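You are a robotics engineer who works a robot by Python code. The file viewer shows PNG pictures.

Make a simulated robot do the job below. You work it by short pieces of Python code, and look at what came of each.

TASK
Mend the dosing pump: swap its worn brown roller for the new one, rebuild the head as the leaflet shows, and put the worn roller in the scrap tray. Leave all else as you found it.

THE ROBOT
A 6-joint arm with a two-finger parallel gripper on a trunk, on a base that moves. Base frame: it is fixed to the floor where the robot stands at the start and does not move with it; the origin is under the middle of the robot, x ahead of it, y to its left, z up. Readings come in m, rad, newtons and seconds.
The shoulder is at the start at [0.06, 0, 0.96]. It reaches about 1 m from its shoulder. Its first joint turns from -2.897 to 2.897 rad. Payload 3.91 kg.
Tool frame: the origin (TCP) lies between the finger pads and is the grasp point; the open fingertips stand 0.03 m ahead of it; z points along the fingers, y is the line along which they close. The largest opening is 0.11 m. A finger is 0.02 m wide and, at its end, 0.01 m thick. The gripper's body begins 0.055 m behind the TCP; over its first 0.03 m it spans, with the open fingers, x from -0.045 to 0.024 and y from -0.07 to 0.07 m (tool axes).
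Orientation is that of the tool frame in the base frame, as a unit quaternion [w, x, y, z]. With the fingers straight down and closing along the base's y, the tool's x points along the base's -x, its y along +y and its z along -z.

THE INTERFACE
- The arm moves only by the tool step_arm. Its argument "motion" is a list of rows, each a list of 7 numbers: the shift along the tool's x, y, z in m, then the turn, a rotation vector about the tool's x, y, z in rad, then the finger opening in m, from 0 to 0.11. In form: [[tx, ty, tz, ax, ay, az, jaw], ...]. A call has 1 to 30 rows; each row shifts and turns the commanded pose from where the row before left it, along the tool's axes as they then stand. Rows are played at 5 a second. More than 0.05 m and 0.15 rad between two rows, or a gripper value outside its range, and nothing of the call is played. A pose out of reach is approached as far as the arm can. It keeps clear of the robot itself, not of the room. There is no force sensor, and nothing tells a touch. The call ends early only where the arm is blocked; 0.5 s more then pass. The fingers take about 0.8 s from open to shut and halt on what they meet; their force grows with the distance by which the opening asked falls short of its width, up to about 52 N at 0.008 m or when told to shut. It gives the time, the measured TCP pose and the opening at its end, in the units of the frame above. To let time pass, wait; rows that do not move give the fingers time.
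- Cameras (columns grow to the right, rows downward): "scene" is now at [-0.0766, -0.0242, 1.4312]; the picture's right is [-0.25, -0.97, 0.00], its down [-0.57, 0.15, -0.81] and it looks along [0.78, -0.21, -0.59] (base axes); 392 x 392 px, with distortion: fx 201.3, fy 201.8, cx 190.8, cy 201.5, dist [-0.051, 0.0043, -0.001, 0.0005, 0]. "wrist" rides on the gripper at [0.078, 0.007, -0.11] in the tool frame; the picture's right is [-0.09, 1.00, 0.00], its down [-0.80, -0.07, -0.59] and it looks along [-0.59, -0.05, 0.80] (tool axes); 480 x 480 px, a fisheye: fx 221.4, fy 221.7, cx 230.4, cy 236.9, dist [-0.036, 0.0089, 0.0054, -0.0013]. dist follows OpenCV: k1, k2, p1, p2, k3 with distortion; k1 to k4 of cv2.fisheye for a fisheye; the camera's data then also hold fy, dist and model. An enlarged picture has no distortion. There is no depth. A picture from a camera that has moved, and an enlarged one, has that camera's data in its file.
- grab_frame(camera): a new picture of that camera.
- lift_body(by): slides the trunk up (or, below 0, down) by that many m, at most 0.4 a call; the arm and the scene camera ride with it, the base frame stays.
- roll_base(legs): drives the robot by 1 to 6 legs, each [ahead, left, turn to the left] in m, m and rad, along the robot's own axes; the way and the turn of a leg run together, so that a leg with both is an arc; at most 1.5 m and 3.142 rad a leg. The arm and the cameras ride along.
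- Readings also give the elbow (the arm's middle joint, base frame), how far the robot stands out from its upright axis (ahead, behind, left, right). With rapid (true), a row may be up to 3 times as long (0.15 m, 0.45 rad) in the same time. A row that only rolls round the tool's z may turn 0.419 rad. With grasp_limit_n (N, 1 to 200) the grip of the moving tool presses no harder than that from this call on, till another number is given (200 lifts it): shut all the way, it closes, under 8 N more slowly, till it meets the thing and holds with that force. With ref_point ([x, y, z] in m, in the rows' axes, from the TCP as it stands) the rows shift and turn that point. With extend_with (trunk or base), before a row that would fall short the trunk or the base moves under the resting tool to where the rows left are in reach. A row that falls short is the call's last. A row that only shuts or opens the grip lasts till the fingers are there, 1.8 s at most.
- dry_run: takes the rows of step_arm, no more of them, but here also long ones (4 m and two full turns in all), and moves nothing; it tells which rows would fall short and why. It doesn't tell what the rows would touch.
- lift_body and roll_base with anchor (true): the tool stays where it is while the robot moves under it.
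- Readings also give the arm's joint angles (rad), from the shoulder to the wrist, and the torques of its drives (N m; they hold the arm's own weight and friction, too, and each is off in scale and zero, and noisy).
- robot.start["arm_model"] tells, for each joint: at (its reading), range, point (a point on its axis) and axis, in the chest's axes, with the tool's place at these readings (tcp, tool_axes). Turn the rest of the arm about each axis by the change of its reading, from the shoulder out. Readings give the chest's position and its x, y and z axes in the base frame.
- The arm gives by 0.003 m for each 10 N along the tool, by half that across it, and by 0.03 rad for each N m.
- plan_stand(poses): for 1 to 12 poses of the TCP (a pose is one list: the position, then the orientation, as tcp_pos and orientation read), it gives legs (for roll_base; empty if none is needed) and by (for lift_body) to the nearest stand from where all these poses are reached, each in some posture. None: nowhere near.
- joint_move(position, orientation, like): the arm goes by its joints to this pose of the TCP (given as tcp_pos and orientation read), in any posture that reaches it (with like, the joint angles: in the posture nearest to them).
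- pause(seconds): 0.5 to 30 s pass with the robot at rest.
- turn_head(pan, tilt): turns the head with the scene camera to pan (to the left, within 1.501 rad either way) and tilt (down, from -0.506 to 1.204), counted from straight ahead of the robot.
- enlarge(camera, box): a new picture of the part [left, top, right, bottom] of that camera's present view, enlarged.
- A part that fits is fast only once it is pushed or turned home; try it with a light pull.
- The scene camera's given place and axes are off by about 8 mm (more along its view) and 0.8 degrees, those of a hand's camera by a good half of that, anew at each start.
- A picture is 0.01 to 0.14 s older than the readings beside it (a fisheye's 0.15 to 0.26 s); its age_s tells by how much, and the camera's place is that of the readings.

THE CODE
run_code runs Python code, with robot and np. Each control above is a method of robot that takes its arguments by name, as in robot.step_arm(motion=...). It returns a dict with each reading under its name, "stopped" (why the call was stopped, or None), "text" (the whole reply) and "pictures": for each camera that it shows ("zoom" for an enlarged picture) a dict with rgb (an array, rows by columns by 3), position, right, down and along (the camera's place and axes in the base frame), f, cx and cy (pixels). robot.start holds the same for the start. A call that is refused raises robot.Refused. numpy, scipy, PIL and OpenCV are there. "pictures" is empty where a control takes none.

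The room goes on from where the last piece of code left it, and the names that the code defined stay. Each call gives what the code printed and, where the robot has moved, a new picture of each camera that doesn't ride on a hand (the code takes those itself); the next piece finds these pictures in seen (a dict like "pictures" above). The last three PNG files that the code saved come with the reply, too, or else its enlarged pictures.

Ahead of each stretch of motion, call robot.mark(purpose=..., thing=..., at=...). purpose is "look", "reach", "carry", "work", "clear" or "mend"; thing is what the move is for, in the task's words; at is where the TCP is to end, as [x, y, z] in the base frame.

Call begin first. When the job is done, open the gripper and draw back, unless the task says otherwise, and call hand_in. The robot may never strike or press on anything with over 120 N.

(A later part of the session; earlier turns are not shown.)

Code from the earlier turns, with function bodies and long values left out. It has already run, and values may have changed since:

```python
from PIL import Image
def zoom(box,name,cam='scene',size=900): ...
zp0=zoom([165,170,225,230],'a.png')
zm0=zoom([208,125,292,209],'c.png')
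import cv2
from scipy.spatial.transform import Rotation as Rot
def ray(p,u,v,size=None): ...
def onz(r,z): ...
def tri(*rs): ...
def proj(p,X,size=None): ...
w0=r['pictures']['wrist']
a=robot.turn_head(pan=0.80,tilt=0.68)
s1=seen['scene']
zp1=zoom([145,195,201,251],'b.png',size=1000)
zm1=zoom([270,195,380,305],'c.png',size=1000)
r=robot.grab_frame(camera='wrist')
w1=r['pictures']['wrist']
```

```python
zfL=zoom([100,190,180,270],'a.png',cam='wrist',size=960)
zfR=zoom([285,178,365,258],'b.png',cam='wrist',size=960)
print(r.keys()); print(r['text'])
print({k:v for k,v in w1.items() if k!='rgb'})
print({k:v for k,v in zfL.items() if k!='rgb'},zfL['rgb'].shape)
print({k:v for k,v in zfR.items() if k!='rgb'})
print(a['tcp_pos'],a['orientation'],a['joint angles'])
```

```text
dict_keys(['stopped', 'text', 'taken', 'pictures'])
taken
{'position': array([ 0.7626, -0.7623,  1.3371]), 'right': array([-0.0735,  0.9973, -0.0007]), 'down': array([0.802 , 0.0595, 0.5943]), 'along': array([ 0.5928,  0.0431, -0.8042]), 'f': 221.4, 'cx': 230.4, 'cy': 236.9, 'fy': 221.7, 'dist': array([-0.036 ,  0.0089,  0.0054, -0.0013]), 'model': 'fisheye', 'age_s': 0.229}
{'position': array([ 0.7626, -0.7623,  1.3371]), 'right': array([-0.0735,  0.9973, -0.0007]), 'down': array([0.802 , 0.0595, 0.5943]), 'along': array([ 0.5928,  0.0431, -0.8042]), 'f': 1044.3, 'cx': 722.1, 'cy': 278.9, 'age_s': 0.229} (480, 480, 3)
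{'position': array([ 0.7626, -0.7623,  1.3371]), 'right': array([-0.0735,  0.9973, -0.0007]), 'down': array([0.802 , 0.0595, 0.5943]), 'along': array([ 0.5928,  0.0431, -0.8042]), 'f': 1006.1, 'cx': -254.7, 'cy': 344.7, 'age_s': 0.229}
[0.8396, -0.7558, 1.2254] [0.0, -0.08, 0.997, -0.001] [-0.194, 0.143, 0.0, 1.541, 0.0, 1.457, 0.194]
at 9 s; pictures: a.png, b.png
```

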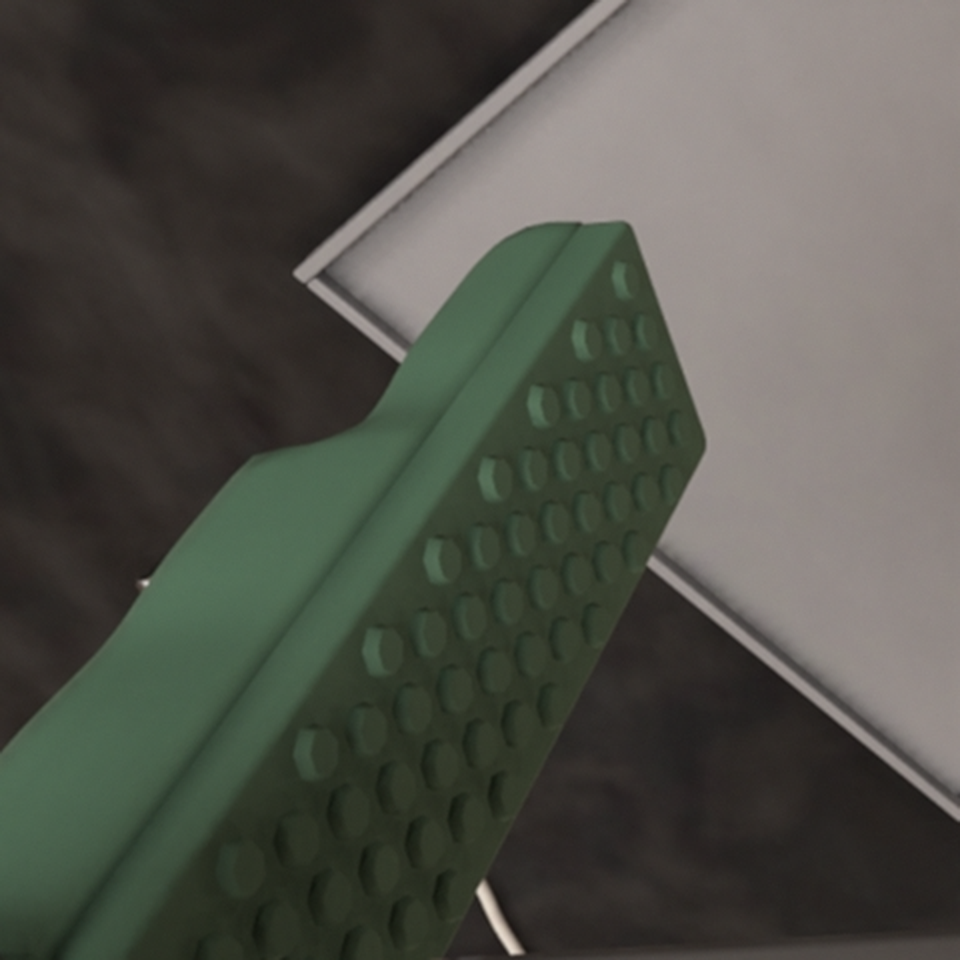

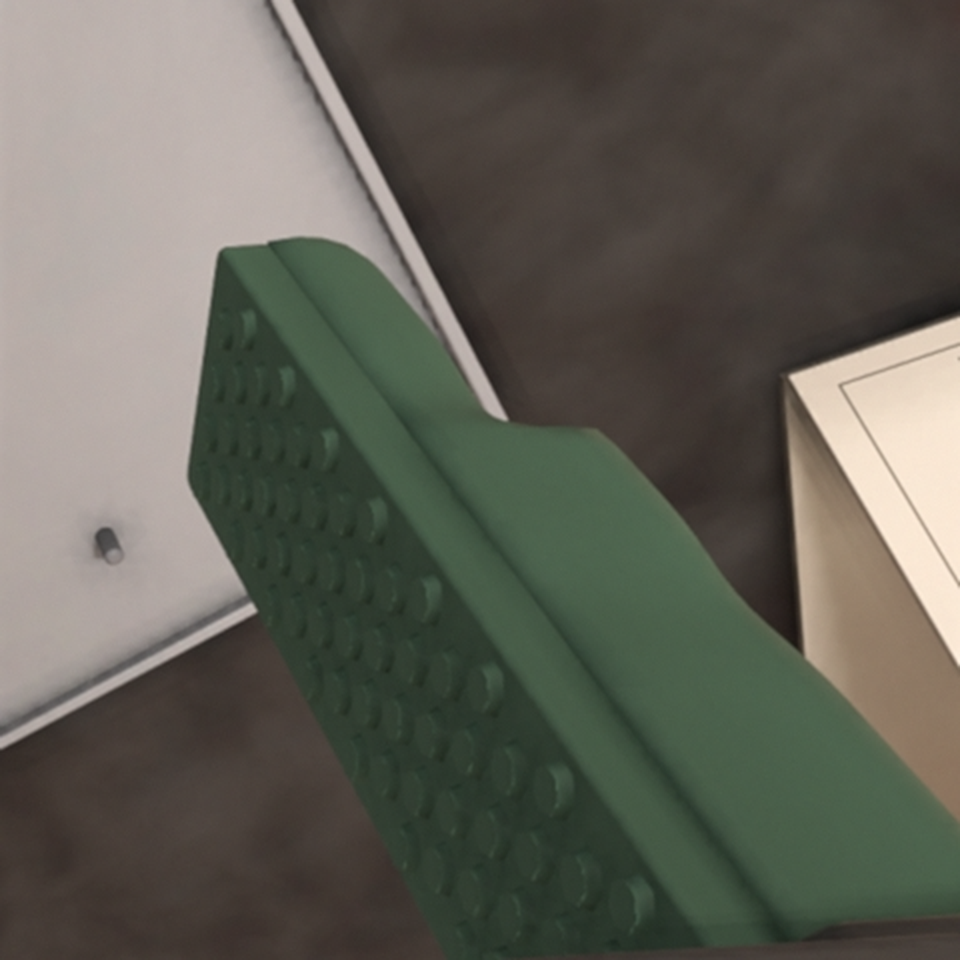

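```python
def q2R(q): return Rot.from_quat([q[1],q[2],q[3],q[0]]).as_matrix()
def R2q(R):
    q=Rot.from_matrix(R).as_quat(); return [q[3],q[0],q[1],q[2]]
def Rz(p): return Rot.from_rotvec([0,0,p]).as_matrix()
D0=np.diag([-1.,1,-1])
def Rdown(psi): return Rz(psi)@D0
def camR(p): return np.column_stack([p['right'],p['down'],p['along']])
for rd,w in((robot.start,w0),(a,w1)):
    R=q2R(rd['orientation']); print(R.T@(w['position']-np.array(rd['tcp_pos']))); print(R.T@camR(w))
Rc_nom=Rot.from_matrix([q2R(robot.start['orientation']).T@camR(w0),q2R(a['orientation']).T@camR(w1)]).mean().as_matrix()
tc_nom=np.array([0.0784,0.0073,-0.1099])
def cray(p,u,v,size=None):
    o,d=ray(p,u,v,size); d=camR(p).T@d; return d/np.linalg.norm(d)
FP=[(cray(zfL,629,221,960),(0.01,-0.055)),(cray(zfL,708,445,960),(-0.01,-0.055)),(cray(zfR,220,248,960),(0.01,0.055)),(cray(zfR,187,481,960),(-0.01,0.055))]
for d,e in FP: print(onz((tc_nom,Rc_nom@d),0.03),e)
def pose(x,y,z,psi): return [x,y,z]+R2q(Rdown(psi))
print(robot.plan_stand(poses=[pose(.5644,-.168,1.12,.69),pose(.575,-.214,.96,.69),pose(1.24,-.798,.90,0.1),pose(1.24,-.798,.97,0.1),pose(1.265,-.65,.93,.3)])['text'])
```

```text
[ 0.0789  0.0074 -0.1094]
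[[-0.0862 -0.8008 -0.5927]
 [ 0.9963 -0.0696 -0.0508]
 [-0.0006 -0.5949  0.8038]]
[ 0.0771  0.0056 -0.1117]
[[-0.0865 -0.8011 -0.5922]
 [ 0.9963 -0.0703 -0.0504]
 [-0.0013 -0.5943  0.8042]]
[ 0.0117 -0.0593  0.03  ] (0.01, -0.055)
[-0.0083 -0.0593  0.03  ] (-0.01, -0.055)
[0.0113 0.0561 0.03  ] (0.01, 0.055)
[-0.0088  0.056   0.03  ] (-0.01, 0.055)
legs: [[0.075, -0.075, 0.0], [0.0, 0.0, 0.262]]
by: 0.0
at 9 s; pictures: scene
```

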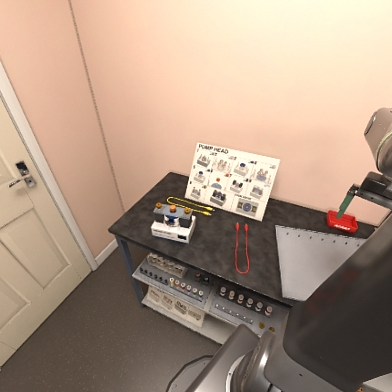

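```python
class S: pass
S.c=np.array([0.8396,-0.7575,1.2265,0.161,0,0]); S.jaw=0.11; S.log=[]; S.last=a
def Rof(c): return Rot.from_rotvec([c[4],c[5],0]).as_matrix()@Rdown(c[3])
def rows_from(cs,jaws,c0=None):
    c0=S.c if c0 is None else c0; out=[]
    for c,j in zip(cs,jaws):
        R=Rof(c0); out.append([float(x) for x in (*(R.T@(c[:3]-c0[:3])),*Rot.from_matrix(R.T@Rof(c)).as_rotvec(),j)]); c0=c
    return out
def W(p,psi=None,v=0.22,jaw=None,b=0.04,tilt=(0,0)): return dict(p=np.array(p,float),psi=psi,v=v,jaw=jaw,b=b,tilt=tilt)
def plan(wps,acc=0.35,wmax=0.70):
    P=[S.c.copy()];V=[];J=[];B=[0];j=S.jaw
    for w in wps:
        P.append(np.array([*w['p'],P[-1][3] if w['psi'] is None else w['psi'],*w['tilt']])); V.append(w['v'])
        j=j if w['jaw'] is None else w['jaw']; J.append(j);B.append(w['b'])
    B[-1]=0; n=len(wps)
    def ln(d): return max(np.linalg.norm(d[:3]),np.linalg.norm(d[3:])*0.22/wmax,1e-9)
    L=[ln(P[i+1]-P[i]) for i in range(n)]
    pts=[P[0]];vs=[V[0]];js=[J[0]]
    fin=[min(B[i],0.5*L[i])/L[i] for i in range(n)]; fout=[min(B[i+1],0.5*L[i])/L[i] for i in range(n)]
    for i in range(n):
        d=P[i+1]-P[i]; m=max(2,int(L[i]/0.001))
        for t in np.linspace(fin[i],1-fout[i],m)[1:]: pts.append(P[i]+t*d);vs.append(V[i]);js.append(J[i])
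        if i<n-1 and fout[i]>0:
            A=pts[-1];C=P[i+1]+fin[i+1]*(P[i+2]-P[i+1])
            for t in np.linspace(0,1,40)[1:]:
                pts.append((1-t)**2*A+2*t*(1-t)*P[i+1]+t*t*C);vs.append(min(V[i]*(1-t)+V[i+1]*t,0.17));js.append(J[i] if t<.5 else J[i+1])
    pts=np.array(pts);ds=np.array([ln(d) for d in np.diff(pts,axis=0)]);v=np.array(vs);v[0]=0;v[-1]=0
    for i in range(1,len(v)): v[i]=min(v[i],np.sqrt(v[i-1]**2+2*acc*ds[i-1]))
    for i in range(len(v)-2,-1,-1): v[i]=min(v[i],np.sqrt(v[i+1]**2+2*acc*ds[i]))
    T=np.r_[0,np.cumsum(2*ds/np.maximum(v[1:]+v[:-1],4e-3))]
    N=max(1,int(np.ceil(T[-1]/0.2))); ts=np.linspace(0,T[-1],N+1)[1:]
    cs=np.column_stack([np.interp(ts,T,pts[:,k]) for k in range(6)]); cs[-1]=P[-1]
    return list(cs),[js[min(np.searchsorted(T,t),len(js)-1)] for t in ts]
def report(r):
    R=q2R(r['orientation']); e=Rot.from_matrix(R@Rof(S.c).T).as_rotvec()
    print('t %.1f cmd'%r['clock'],S.c[:4],'err mm',np.round((np.array(r['tcp_pos'])-S.c[:3])*1000,1),'rot mrad',np.round(e*1000),'w',r['width'],'q',r['joint angles'],'tq',r['joint torques'],'chest z',r['chest position'][2],r['stopped'] or '')
def play(cs,js,**kw):
    for i in range(0,len(cs),30):
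        r=robot.step_arm(motion=rows_from(cs[i:i+30],js[i:i+30]),**kw)
        S.c=np.array(cs[i:i+30][-1]);S.jaw=js[i:i+30][-1];S.last=r
        S.log.append((S.c.copy(),{k:v for k,v in r.items() if k not in('pictures','text')}))
        if r['stopped']:
            report(r);print(r['text']);raise RuntimeError('stopped')
    report(r);return r
def go(*wps,**kw):
    cs,js=plan(wps); 
    if len(cs)>30: print('rows',len(cs))
    return play(cs,js,**kw)
def grip(j,**kw): return play([S.c.copy()],[j],**kw)
def dry(*cs):
    cs=[np.array(list(c)+[0,0])[:6] for c in cs]
    print(robot.dry_run(motion=rows_from(cs,[S.jaw]*len(cs)))['text'])
dry([1.24,-.798,.97,0.1],[1.24,-.798,.90,0.1])
dry([1.265,-.65,.97,0.3],[1.265,-.65,.93,0.3])
dry([1.24,-.66,.97,0.3,0.1,-0.3],[1.255,-.655,.93,0.3,0.1,-0.3])
dry([.66,-.30,1.10,-0.4],[.6447,-.2652,1.03,-1.35],[.6447,-.2652,1.03,1.0],[.6447,-.2652,1.03,3.0],[.6447,-.2652,1.03,4.3])
```

```text
every row is in reach
would fall short: row 1, 2 (row 1: joint 3 at its end (1 is at the shoulder); short by 0.027 m and 0.0 rad; no clear posture reaches the last pose from here; it does with the base 0.1 m ahead and 0.0 to the left; it does with the tool turned by [0.157, -0.506, 0.0] rad about the base axes; with extend_with the robot looks for a place from which the rows are in reach)
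every row is in reach
every row is in reach
at 9 s; pictures: scene
```

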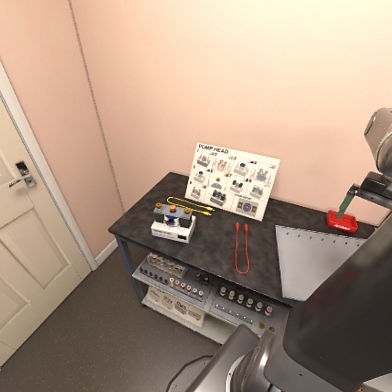

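```python
robot.mark(purpose='reach',thing='right thumb nut',at=[0.645,-0.265,1.028])
go(W([0.665,-0.315,1.10],-0.3,jaw=0.044))
SH={}
def shot(name):
    p=robot.grab_frame(camera='wrist')['pictures']['wrist']; p['c']=S.c.copy(); p['rd']=S.last; SH[name]=p; return p
def wz(name,box,fn,size=1000):
    p=zoom(box,fn,cam='wrist',size=size); p['c']=S.c.copy(); p['rd']=S.last; p['size']=size; SH[name]=p; return p
def wbox(X,half):
    R=Rof(S.c); Rc=R@CAL['R']
    p=dict(w1); p.update(position=S.c[:3]+R@CAL['t'],right=Rc[:,0],down=Rc[:,1],along=Rc[:,2])
    u,v=proj(p,X); u=int(np.clip(u,half,480-half)); v=int(np.clip(v,half,480-half)); return [u-half,v-half,u+half,v+half]
CAL=dict(R=Rc_nom,t=tc_nom)
p=shot('A'); Image.fromarray(p['rgb']).resize((960,960),Image.LANCZOS).save('w.png')
_=wz('A1',wbox([.6046,-.2167,.98],85),'a.png')
print(p['position'],S.last['tcp_pos'])
```

```text
t 13.1 cmd [ 0.665 -0.315  1.1   -0.3  ] err mm [-2.8  0.2  0.6] rot mrad [-2.  2. -1.] w 0.0444 q [-1.175, 0.621, 0.0, 1.274, 0.0, 1.248, 1.635] tq [-0.5, -13.74, 0.56, -8.1, -0.94, -0.02, 0.0] chest z 1.0899 
[ 0.5908 -0.2855  1.2094] [0.6622, -0.3148, 1.1006]
at 13 s; pictures: scene, w.png, a.png
```

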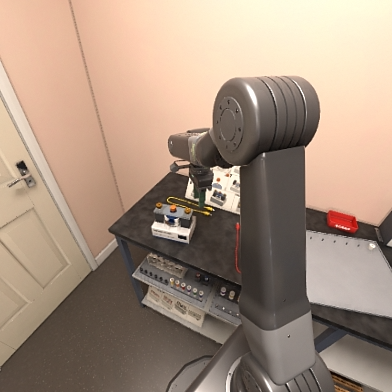

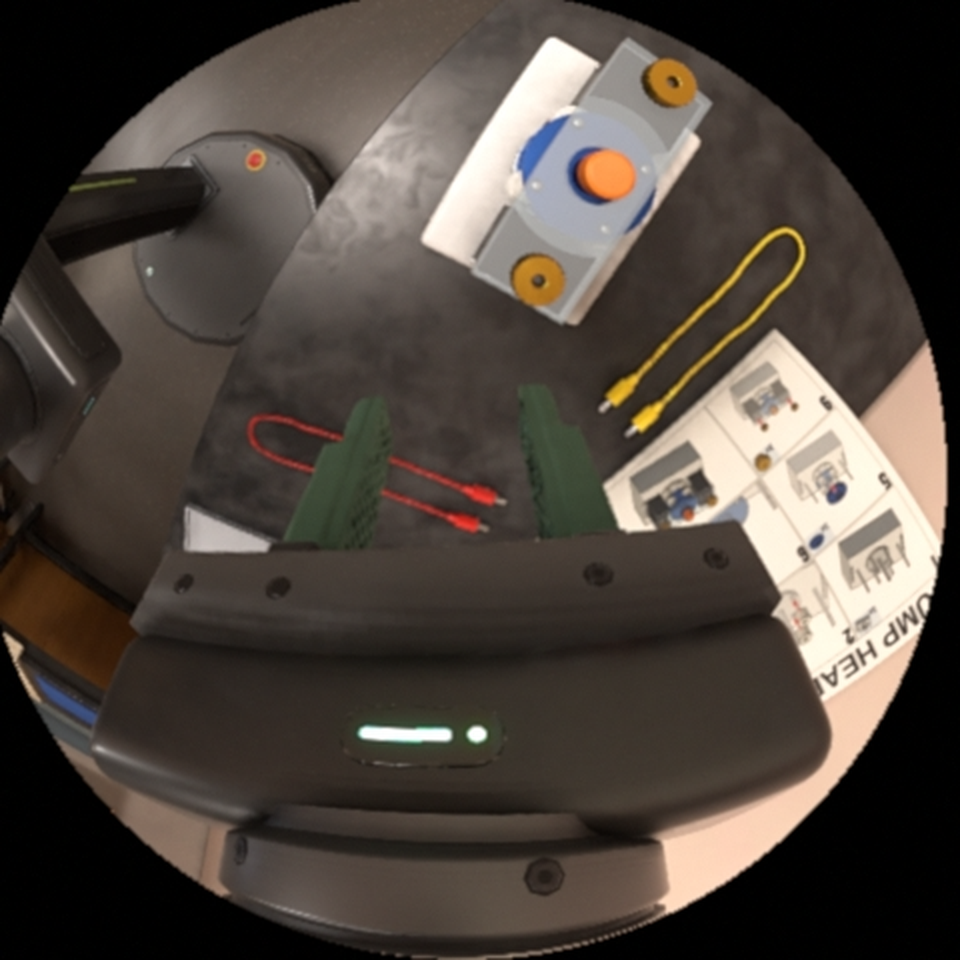

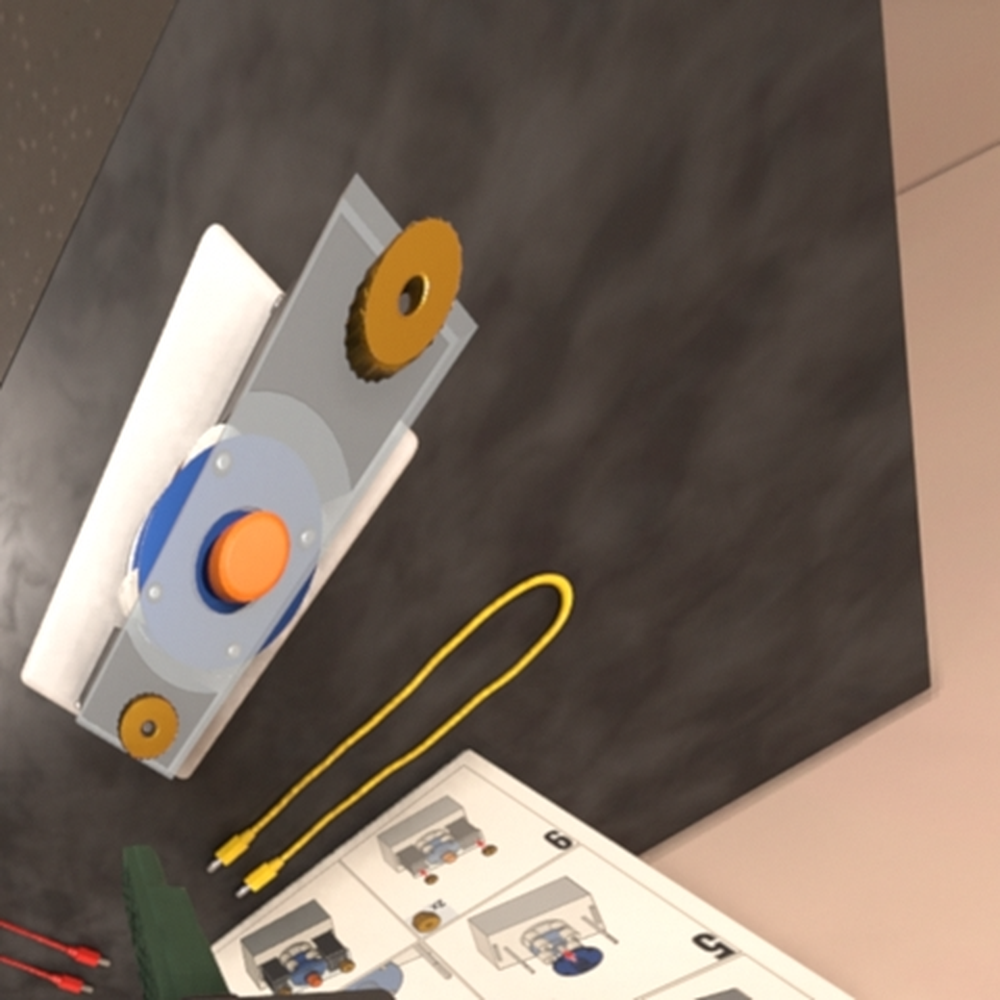

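```python
from PIL import ImageDraw
def campose(sh):
    if 'fix' in sh: return sh['fix']
    c=sh['c']; R=Rof(c); return c[:3]+R@CAL['t'], R@CAL['R']
def fish(d):
    r=np.hypot(d[...,0],d[...,1]); th=np.arctan2(r,d[...,2]);k=w1['dist']
    rd=th*(1+k[0]*th**2+k[1]*th**4+k[2]*th**6+k[3]*th**8)/np.maximum(r,1e-9)
    return w1['f']*d[...,0]*rd+w1['cx'], w1['fy']*d[...,1]*rd+w1['cy']
def addtile(sh,box):
    p=robot.enlarge(camera='wrist',box=[int(x) for x in box])['pictures']['zoom']
    sh.setdefault('tiles',[]).append((p['rgb'],p['f'],p['cx'],p['cy'],box))
def tiles(sh,X,half):
    o,R=campose(sh); g=np.linspace(-half,half,25)
    P=np.array([[X[0]+x,X[1]+y,X[2]] for x in g for y in g]); d=(P-o)@R
    u,v=fish(d); ok=(np.hypot(u-230,v-237)<238)&(v<285)&(v>0)
    cells={(int(uu//50),int(vv//50)) for uu,vv in zip(u[ok],v[ok])}
    for i,j in sorted(cells-sh.setdefault('cells',set())):
        l=int(np.clip(i*50-10,0,410));t=int(np.clip(j*50-10,0,410))
        try: addtile(sh,[l,t,l+70,t+70])
        except Exception as e: print('tile',i,j,e)
    sh['cells']|=cells
def sample(sh,d):
    u,v=fish(d); out=cv2.remap(sh['rgb'],u.astype('f4'),v.astype('f4'),cv2.INTER_CUBIC); best=np.full(u.shape,1e9)
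    for rgb,f,cx,cy,box in sh.get('tiles',[]):
        x=f*d[...,0]/np.maximum(d[...,2],1e-6)+cx;y=f*d[...,1]/np.maximum(d[...,2],1e-6)+cy
        sc=np.maximum(abs(u-(box[0]+box[2])/2),abs(v-(box[1]+box[3])/2))
        m=(x>1)&(y>1)&(x<rgb.shape[1]-2)&(y<rgb.shape[0]-2)&(sc<best)&(sc<60)
        if m.any():
            t=cv2.remap(rgb,np.clip(x,-5,600).astype('f4'),np.clip(y,-5,600).astype('f4'),cv2.INTER_CUBIC); out[m]=t[m];best[m]=sc[m]
    return out
PSI0=0.692
VW={}
def ortho(name,X,half,fn,psi=None,N=1000,gamma=1.0,marks=(),key=None):
    sh=SH[name];psi=PSI0 if psi is None else psi;X=np.array(X,float)
    eb=np.array([np.cos(psi),np.sin(psi),0]);ea=np.array([np.sin(psi),-np.cos(psi),0])
    g=(np.arange(N)-N/2)/(N/2)*half
    P=X+g[None,:,None]*ea-g[:,None,None]*eb
    o,R=campose(sh); im=sample(sh,(P-o)@R)
    if gamma!=1: im=(255*(im/255.)**gamma).astype('u1')
    V=dict(name=name,X=X,ea=ea,eb=eb,half=half,N=N,o=o,R=R,im=im); VW[key or name]=V
    I=Image.fromarray(im);dr=ImageDraw.Draw(I)
    for m in marks:
        c=np.array(m[0],float);rr=m[1];col=m[2] if len(m)>2 else (0,255,0)
        pts=[topx(V,c+rr*np.array([np.cos(t),np.sin(t),0])) for t in np.linspace(0,2*np.pi,48,endpoint=False)]
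        for q in pts: dr.ellipse([q[0]-1,q[1]-1,q[0]+1,q[1]+1],fill=col)
        q=topx(V,c);dr.line([q[0]-4,q[1],q[0]+4,q[1]],fill=col);dr.line([q[0],q[1]-4,q[0],q[1]+4],fill=col)
    if fn: I.save(fn)
    return V
def topx(V,P):
    Q=onz((V['o'],np.array(P)-V['o']),V['X'][2])-V['X'];s=V['N']/2/V['half'];return np.array([V['N']/2+Q@V['ea']*s,V['N']/2-Q@V['eb']*s])
def vpt(V,u,v):
    s=V['half']/(V['N']/2);return V['X']+(u-V['N']/2)*s*V['ea']-(v-V['N']/2)*s*V['eb']
def vdir(V,u,v):
    d=(vpt(V,u,v)-V['o'])@V['R'];return d/np.linalg.norm(d)
def vray(V,u,v):
    o,R=campose(SH[V['name']]);return o,R@vdir(V,u,v)
tiles(SH['A'],[.6046,-.2167,.99],0.095)
V=ortho('A',[.6046,-.2167,1.01],0.085,'a.png',N=1200)
zfL2=zoom([150,190,230,270],'b.png',cam='wrist',size=960)
zfR2=zoom([235,185,315,265],'c.png',cam='wrist',size=960)
```

```text
at 13 s; pictures: a.png, b.png, c.png
```

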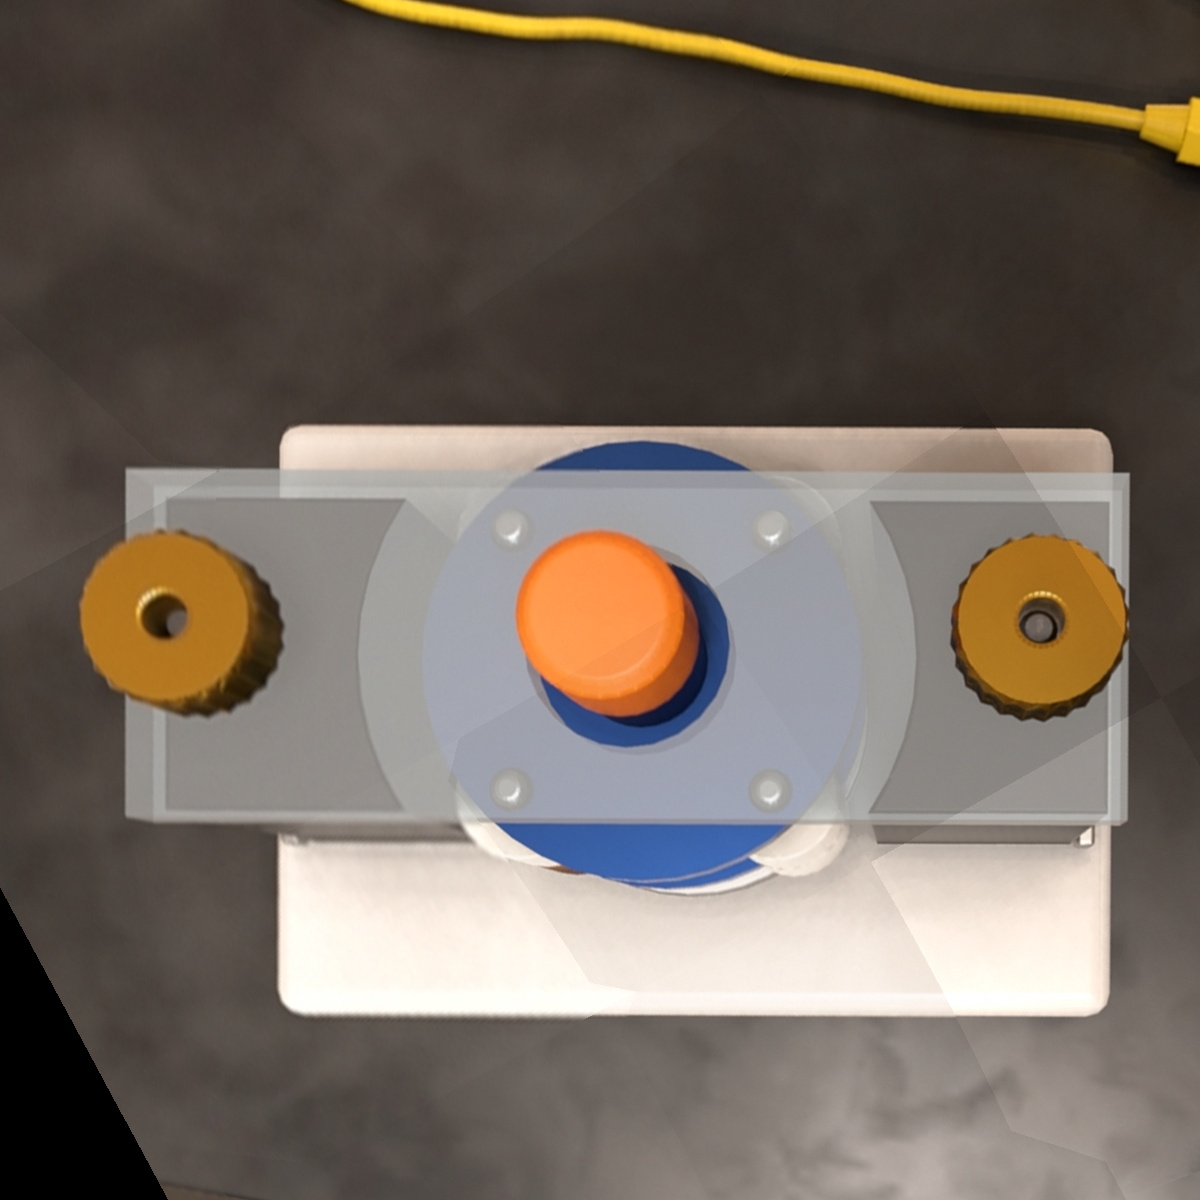

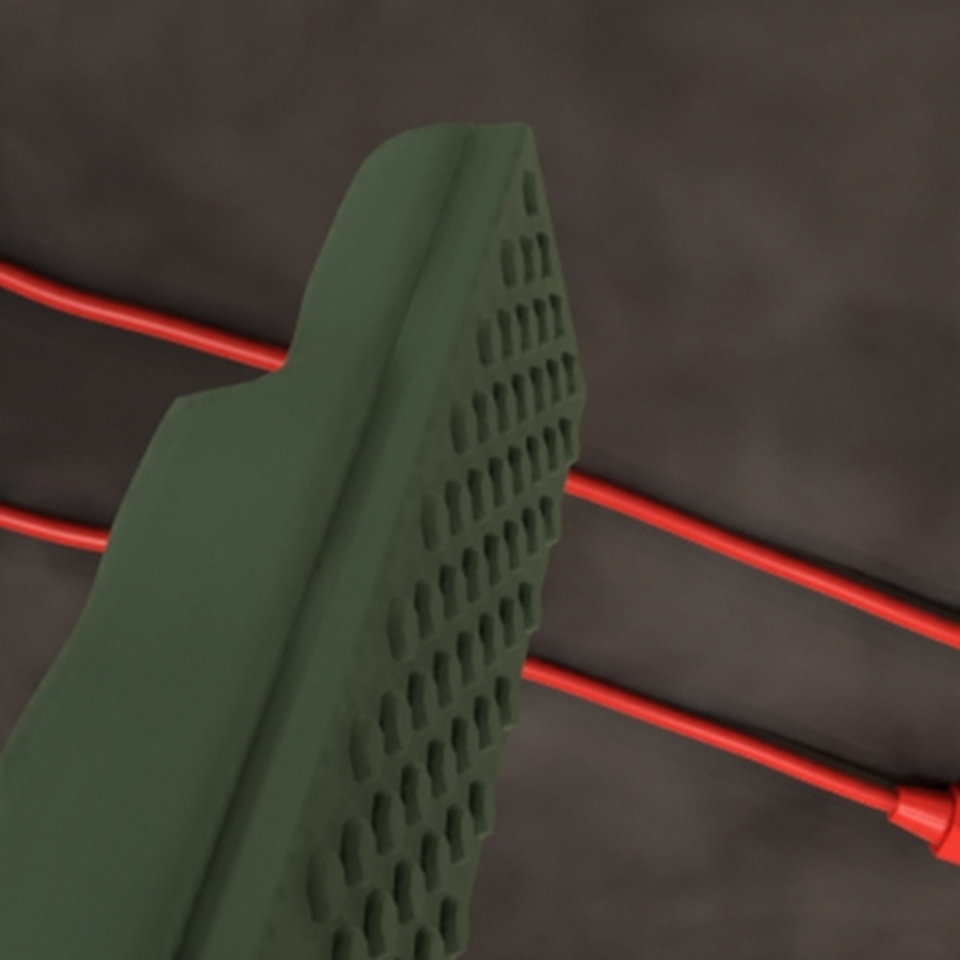

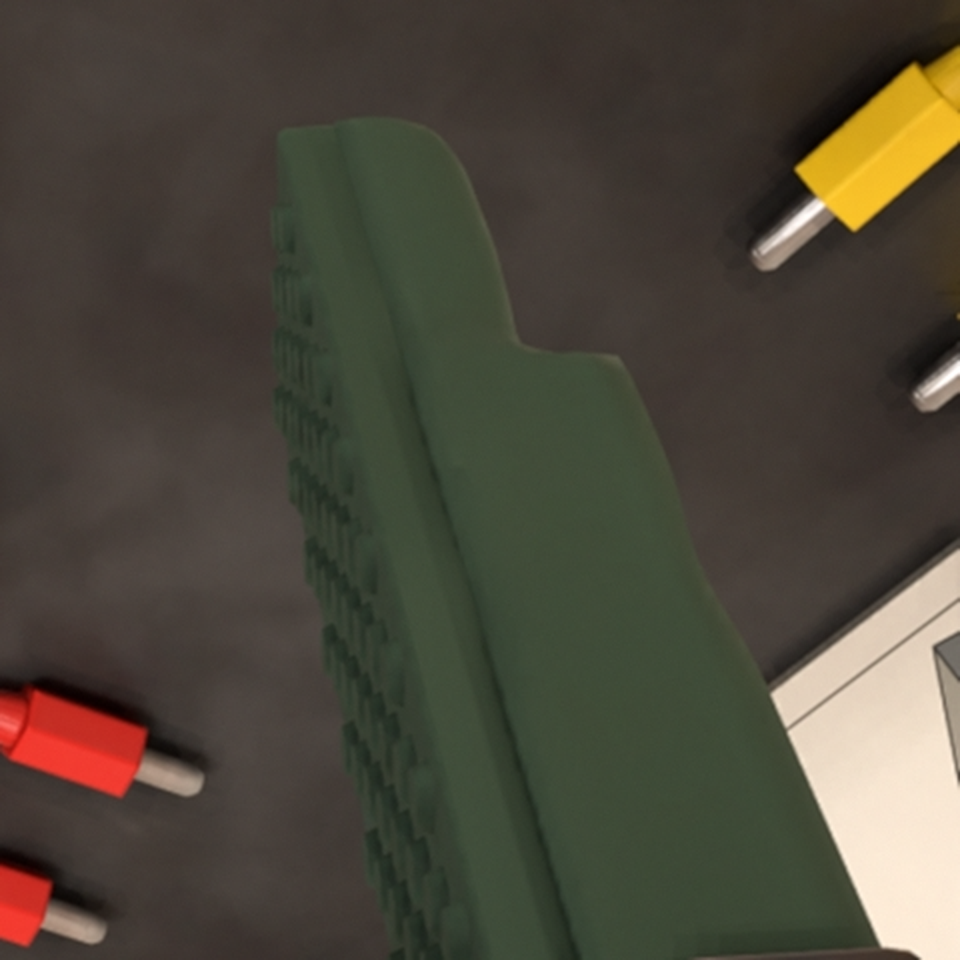

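```python
OBS=[]
def ob(key,**pts):
    V=VW[key]
    for k,(u,v) in pts.items(): OBS.append((V['name'],k,vdir(V,u,v)))
ob('A',nutL=(163,613),nutR=(1042,618),cap=(600,615),cBL=(126,467),cBR=(1130,473),cFL=(126,816),pBL=(511,525),pBR=(771,526),pFL=(510,789),pFR=(770,789))
FP+=[(cray(zfL2,529,123,960),(0.01,-0.022)),(cray(zfL2,585,391,960),(-0.01,-0.022)),(cray(zfR2,279,129,960),(0.01,0.022)),(cray(zfR2,277,405,960),(-0.01,0.022))]
for d,e in FP: print(onz((tc_nom,Rc_nom@d),0.03),e)
go(W([0.643,-0.266,1.065],-1.35,v=0.15))
shot('B');tiles(SH['B'],[.6046,-.2167,.99],0.095)
V=ortho('B',[.6046,-.2167,1.01],0.085,'a.png',N=1200)
```

```text
[ 0.0117 -0.0593  0.03  ] (0.01, -0.055)
[-0.0083 -0.0593  0.03  ] (-0.01, -0.055)
[0.0113 0.0561 0.03  ] (0.01, 0.055)
[-0.0088  0.056   0.03  ] (-0.01, 0.055)
[ 0.0116 -0.0255  0.03  ] (0.01, -0.022)
[-0.0081 -0.0255  0.03  ] (-0.01, -0.022)
[0.0115 0.0221 0.03  ] (0.01, 0.022)
[-0.0085  0.0219  0.03  ] (-0.01, 0.022)
t 16.3 cmd [ 0.643 -0.266  1.065 -1.35 ] err mm [-1.1  1.5  0.4] rot mrad [ 0. -3. -1.] w 0.0444 q [-1.23, 0.742, 0.0, 1.175, -0.003, 1.222, 2.742] tq [-0.39, -15.75, 0.42, -8.01, -0.99, -0.14, -0.02] chest z 1.0899
at 16 s; pictures: scene, a.png
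```

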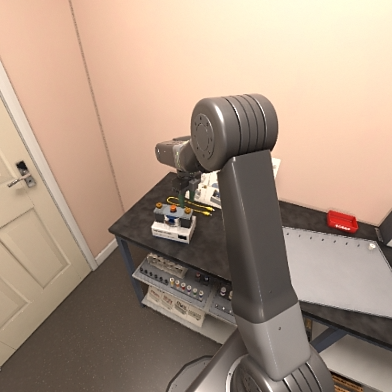

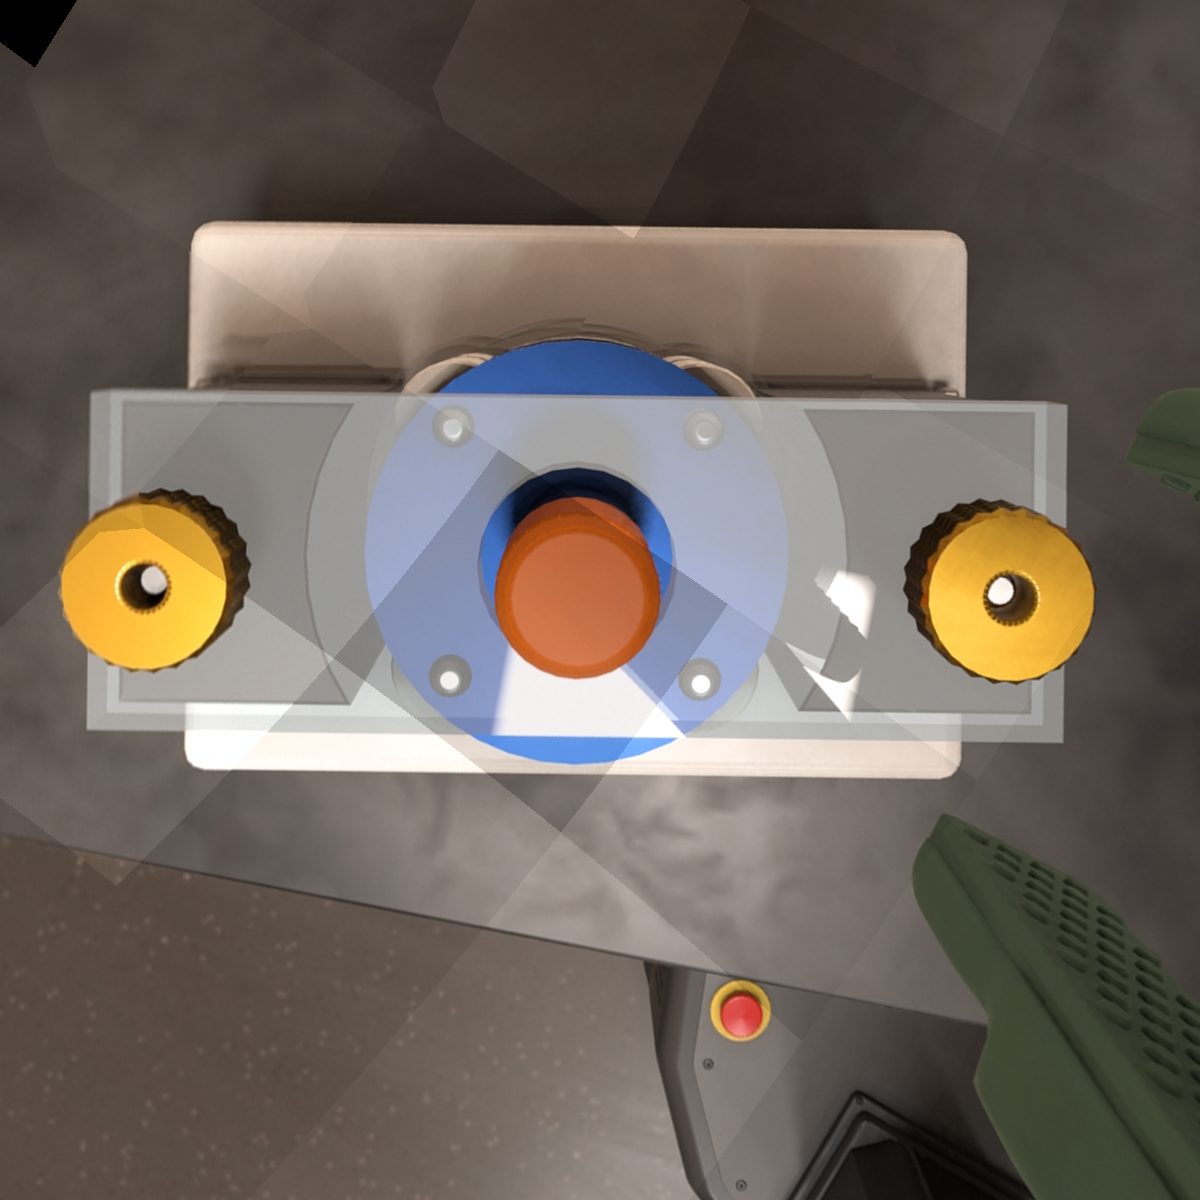

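```python
from scipy.optimize import least_squares
ob('B',nutL=(143,586),nutR=(1011,597),cap=(577,597),cBL=(90,393),cBR=(1067,404),cFL=(87,729),cFR=(1063,742),pBL=(453,429),pBR=(705,432),pFL=(450,680),pFR=(701,683))
FW=[0.11]*4+[0.0442]*4
# pump model: a, b, and the name of its height
PM=dict(C=np.array([.6046,-.2167]),psi=0.692,rn=0.063,rp=0.0212,ca=0.078,cb=0.027,znut=1.01,zcap=1.0127,zcov=0.9925,zpin=0.982,zstud=1.004)
PK=['psi','rn','rp','ca','cb','znut','zcap','zcov','zpin','zstud']
def pw(a_,b_,z,M=None):
    M=M or PM;s,c=np.sin(M['psi']),np.cos(M['psi']);return np.array([M['C'][0]+a_*s+b_*c,M['C'][1]-a_*c+b_*s,z])
def pab(P):
    s,c=np.sin(PM['psi']),np.cos(PM['psi']);d=np.array(P)[:2]-PM['C'];return np.array([d[0]*s-d[1]*c,d[0]*c+d[1]*s])
def feat(k,M=None):
    M=M or PM;sa=1 if k[-1]=='R' else -1;sb=1 if k[1]=='B' else -1
    if k[:3]=='nut': return pw(sa*M['rn'],0,M['znut'],M)
    if k[:4]=='stud': return pw(sa*M['rn'],0,M['zstud'],M)
    if k=='cap': return pw(0,0,M['zcap'],M)
    if k[0]=='c': return pw(sa*M['ca'],sb*M['cb'],M['zcov'],M)
    if k[0]=='p': return pw(sa*M['rp'],sb*M['rp'],M['zpin'],M)
DEV={}
def BA(verbose=True):
    names=sorted({o[0] for o in OBS});n0=10+len(PK)
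    def unpack(x):
        t=tc_nom+x[:3];R=Rot.from_rotvec(x[3:6]).as_matrix()@Rc_nom;M=dict(zip(PK,x[10:n0]));M['C']=x[8:10];return t,R,M
    def res(x):
        t,R,M=unpack(x);r=[x[:3]/0.004,x[3:6]/0.007,[(x[6]-0.0007)/0.0006,(x[7]-0.01)/0.001,(M['zstud']-1.004)/0.02]]
        for (d,e),w in zip(FP,FW):
            P=np.array([np.sign(e[0])*x[7],np.sign(e[1])*(w/2+x[6]),0.03])-t;r.append(np.cross(P,R@d)/0.00025)
        po={}
        for i,nm in enumerate(names):
            dv=x[n0+6*i:n0+6*i+6];c=SH[nm]['c'];k=SH[nm].get('sig',1);Rt=Rot.from_rotvec(dv[3:]).as_matrix()@Rof(c);po[nm]=(c[:3]+dv[:3]+Rt@t,Rt@R);r+=[dv[:3]/0.0005/k,dv[3:]/0.002/k]
        for nm,k,d in OBS:
            o,Rc=po[nm];r.append(np.cross(feat(k,M)-o,Rc@d)/0.0002)
        return np.concatenate(r)
    x0=np.r_[np.zeros(6),.0007,.01,PM['C'],[PM[k] for k in PK],np.zeros(6*len(names))]
    s=least_squares(res,x0,x_scale=1e-3,loss='soft_l1',f_scale=2);x=s.x;t,R,M=unpack(x);CAL.update(t=t,R=R);PM.update(M)
    sd=np.sqrt(np.diag(np.linalg.pinv(s.jac.T@s.jac)))
    print('cost',round(s.cost,1),'cam t',t,'rot',x[3:6],'sd',sd[:6],'fing',x[6:8]);print({k:np.round(v,4) for k,v in PM.items()},'sd',sd[8:n0])
    for i,nm in enumerate(names):
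        DEV[nm]=x[n0+6*i:n0+6*i+6]
        if verbose: print(nm,np.round(DEV[nm]*1000,1))
    rr=s.fun[-3*len(OBS):].reshape(-1,3);print('worst',[(OBS[i][0],OBS[i][1],round(float(np.linalg.norm(rr[i])*.2),2)) for i in np.argsort(-np.linalg.norm(rr,axis=1))[:4]])
BA()
print(feat('nutR'),feat('nutL'))
```

```text
cost 18.9 cam t [ 0.0743  0.009  -0.1066] rot [ 0.0026  0.0043 -0.0025] sd [0.0006 0.0005 0.0007 0.0028 0.003  0.0025] fing [0.0011 0.0097]
{'C': array([ 0.6055, -0.2174]), 'psi': np.float64(0.6863), 'rn': np.float64(0.063), 'rp': np.float64(0.0212), 'ca': np.float64(0.0781), 'cb': np.float64(0.027), 'znut': np.float64(1.0036), 'zcap': np.float64(1.0053), 'zcov': np.float64(0.9862), 'zpin': np.float64(0.9769), 'zstud': np.float64(1.004)} sd [0.0007 0.0006 0.0031 0.0005 0.0002 0.0007 0.0002 0.0016 0.0016 0.0017 0.0018 0.02  ]
A [-1.   0.1 -0.7 -0.9  1.1 -1.8]
B [ 1.  -0.1  0.7  0.2 -1.2  2.5]
worst [('A', 'pFL', 0.37), ('B', 'pBR', 0.28), ('B', 'nutL', 0.27), ('B', 'pBL', 0.26)]
[ 0.6454 -0.2661  1.0036] [ 0.5656 -0.1687  1.0036]
at 16 s; pictures: none, as the robot has not moved
```

```python
PSI0=PM['psi']
go(W([0.6454,-0.2661,1.0215],v=0.08))
shot('C');tiles(SH['C'],pw(0,0,.985),0.095)
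V=ortho('C',pw(0,0,PM['znut']),0.085,'a.png',N=1200)
_=zoom([150,185,200,235],'b.png')
```

```text
t 17.5 cmd [ 0.6454 -0.2661  1.0215 -1.35  ] err mm [0.  0.2 1.4] rot mrad [ 2. -4.  0.] w 0.0444 q [-1.225, 0.792, 0.0, 1.22, -0.003, 1.126, 2.737] tq [-0.26, -15.55, 0.58, -7.64, -0.88, -0.15, -0.02] chest z 1.0899
at 17 s; pictures: scene, a.png, b.png
```

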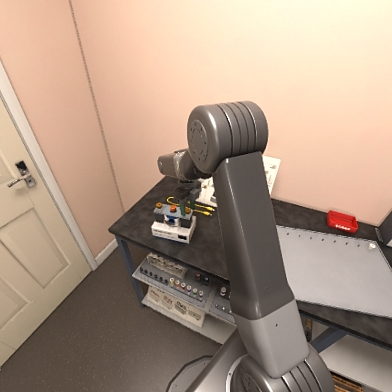

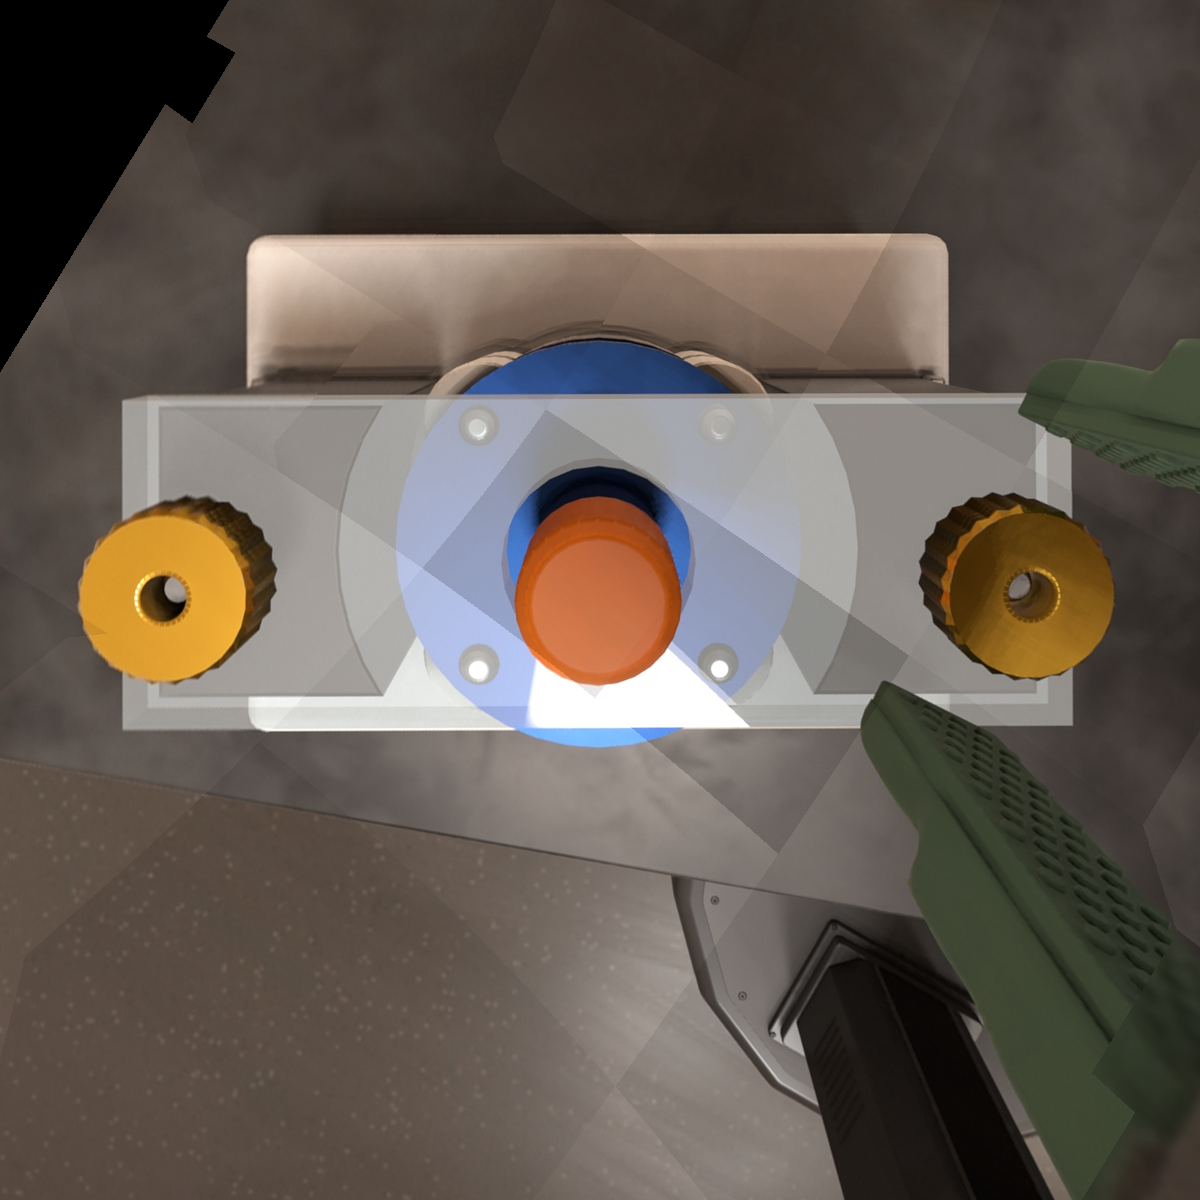

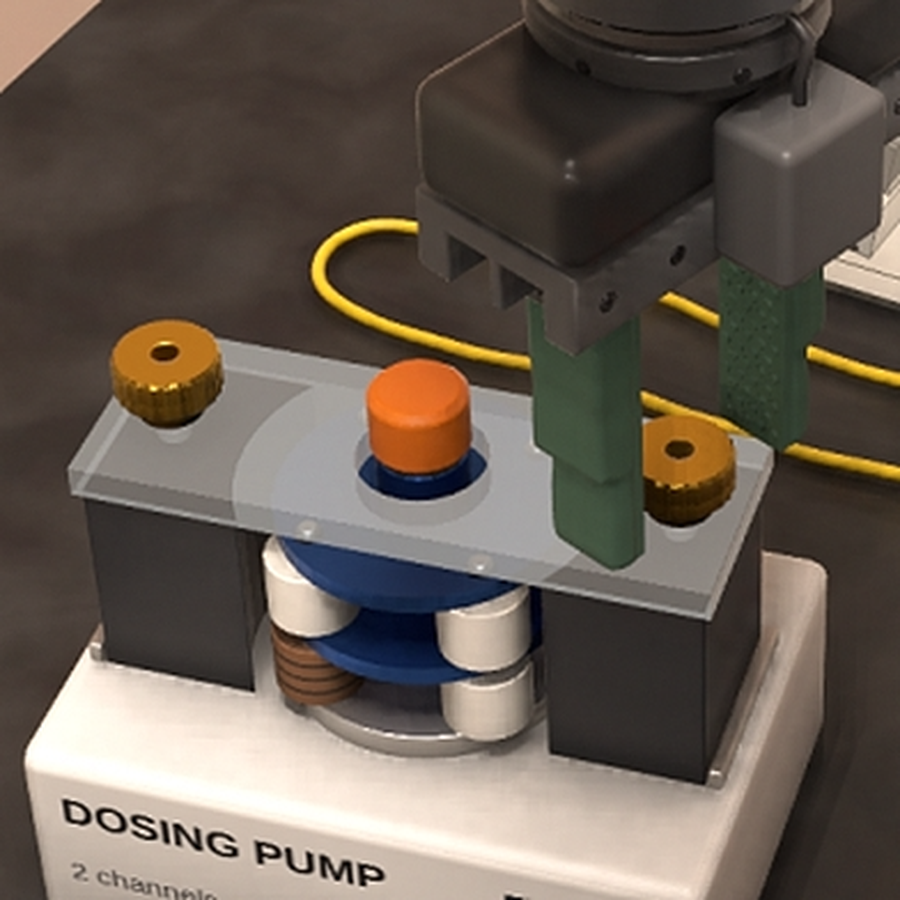

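```python
ob('C',nutL=(163,597),nutR=(1032,595),cap=(598,603),cBL=(122,401),cFL=(123,730),cFR=(1072,725),pBL=(477,427),pBR=(719,425),pFL=(478,669),pFR=(719,668))
BA()
print(feat('nutR'),feat('nutL'))
def intool(nm,P):
    c=SH[nm]['c'];dv=DEV.get(nm,np.zeros(6));R=Rot.from_rotvec(dv[3:]).as_matrix()@Rof(c);return R.T@(P-c[:3]-dv[:3])
print(intool('C',feat('nutR')))
```

```text
cost 27.3 cam t [ 0.0748  0.009  -0.1069] rot [ 0.0029  0.0028 -0.0026] sd [0.0005 0.0005 0.0007 0.0025 0.0024 0.0024] fing [0.0012 0.0097]
{'C': array([ 0.6048, -0.2173]), 'psi': np.float64(0.6881), 'rn': np.float64(0.0636), 'rp': np.float64(0.0213), 'ca': np.float64(0.0787), 'cb': np.float64(0.0272), 'znut': np.float64(1.0012), 'zcap': np.float64(1.0036), 'zcov': np.float64(0.9842), 'zpin': np.float64(0.9746), 'zstud': np.float64(1.004)} sd [0.0005 0.0005 0.0029 0.0005 0.0002 0.0006 0.0002 0.0013 0.0013 0.0014 0.0015 0.02  ]
A [-1.5 -0.2 -1.1 -1.6  1.3 -0.8]
B [ 0.7  0.1 -0.1  0.4 -1.1  4.2]
C [ 0.3  0.1  1.4 -0.1 -0.4 -1.5]
worst [('A', 'pFL', 0.36), ('A', 'nutL', 0.31), ('B', 'pBR', 0.29), ('A', 'nutR', 0.28)]
[ 0.6452 -0.2664  1.0012] [ 0.5645 -0.1682  1.0012]
[-0.0003 -0.0005  0.0216]
at 17 s; pictures: none, as the robot has not moved
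```

```python
c=S.c.copy();c[2]=1.0185
play([c,c],[0.044,0.0],grasp_limit_n=35)
grip(0.0)
shot('D');tiles(SH['D'],pw(0,0,.985),0.095)
V=ortho('D',pw(0,0,PM['znut']),0.085,'a.png',N=1200)
zs1=zoom([165,190,200,225],'s1.png')
def twist(dpsi,dz,step=0.145,**kw):
    n=int(np.ceil(abs(dpsi)/step));c0=S.c.copy();cs=[]
    for i in range(1,n+1):
        c=c0.copy();c[3]+=dpsi*i/n;c[2]+=dz*i/n;cs.append(c)
    return play(cs,[S.jaw]*n,**kw)
robot.mark(purpose='work',thing='right thumb nut',at=[0.645,-0.266,1.02])
twist(2.04,0.0007)
shot('E');tiles(SH['E'],pw(0,0,.985),0.095)
V=ortho('E',pw(0,0,PM['znut']),0.085,'b.png',N=1200)
zs2=zoom([165,190,200,225],'c.png')
```

```text
t 19.2 cmd [ 0.6454 -0.2661  1.0185 -1.35  ] err mm [-1.4  1.5  0.6] rot mrad [-2.  4.  3.] w 0.0244 q [-1.223, 0.799, 0.0, 1.215, 0.005, 1.129, 2.726] tq [1.29, -15.91, 0.57, -8.7, -1.34, -0.31, -0.04] chest z 1.0899 
t 19.5 cmd [ 0.6454 -0.2661  1.0185 -1.35  ] err mm [-1.4  1.5  0.6] rot mrad [-3.  5.  3.] w 0.0244 q [-1.223, 0.799, 0.0, 1.215, 0.005, 1.131, 2.726] tq [1.2, -15.88, 0.62, -8.51, -1.72, -0.43, 0.09] chest z 1.0899 
t 22.9 cmd [ 0.6454 -0.2661  1.0192  0.69  ] err mm [-1.4  1.2  0.1] rot mrad [ 1.  3. -0.] w 0.0235 q [-1.225, 0.796, 0.0, 1.22, 0.0, 1.124, 0.696] tq [0.55, -14.94, 0.59, -6.88, -1.04, 0.52, 0.0] chest z 1.0899
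at 23 s; pictures: scene, s1.png, b.png, c.png
```

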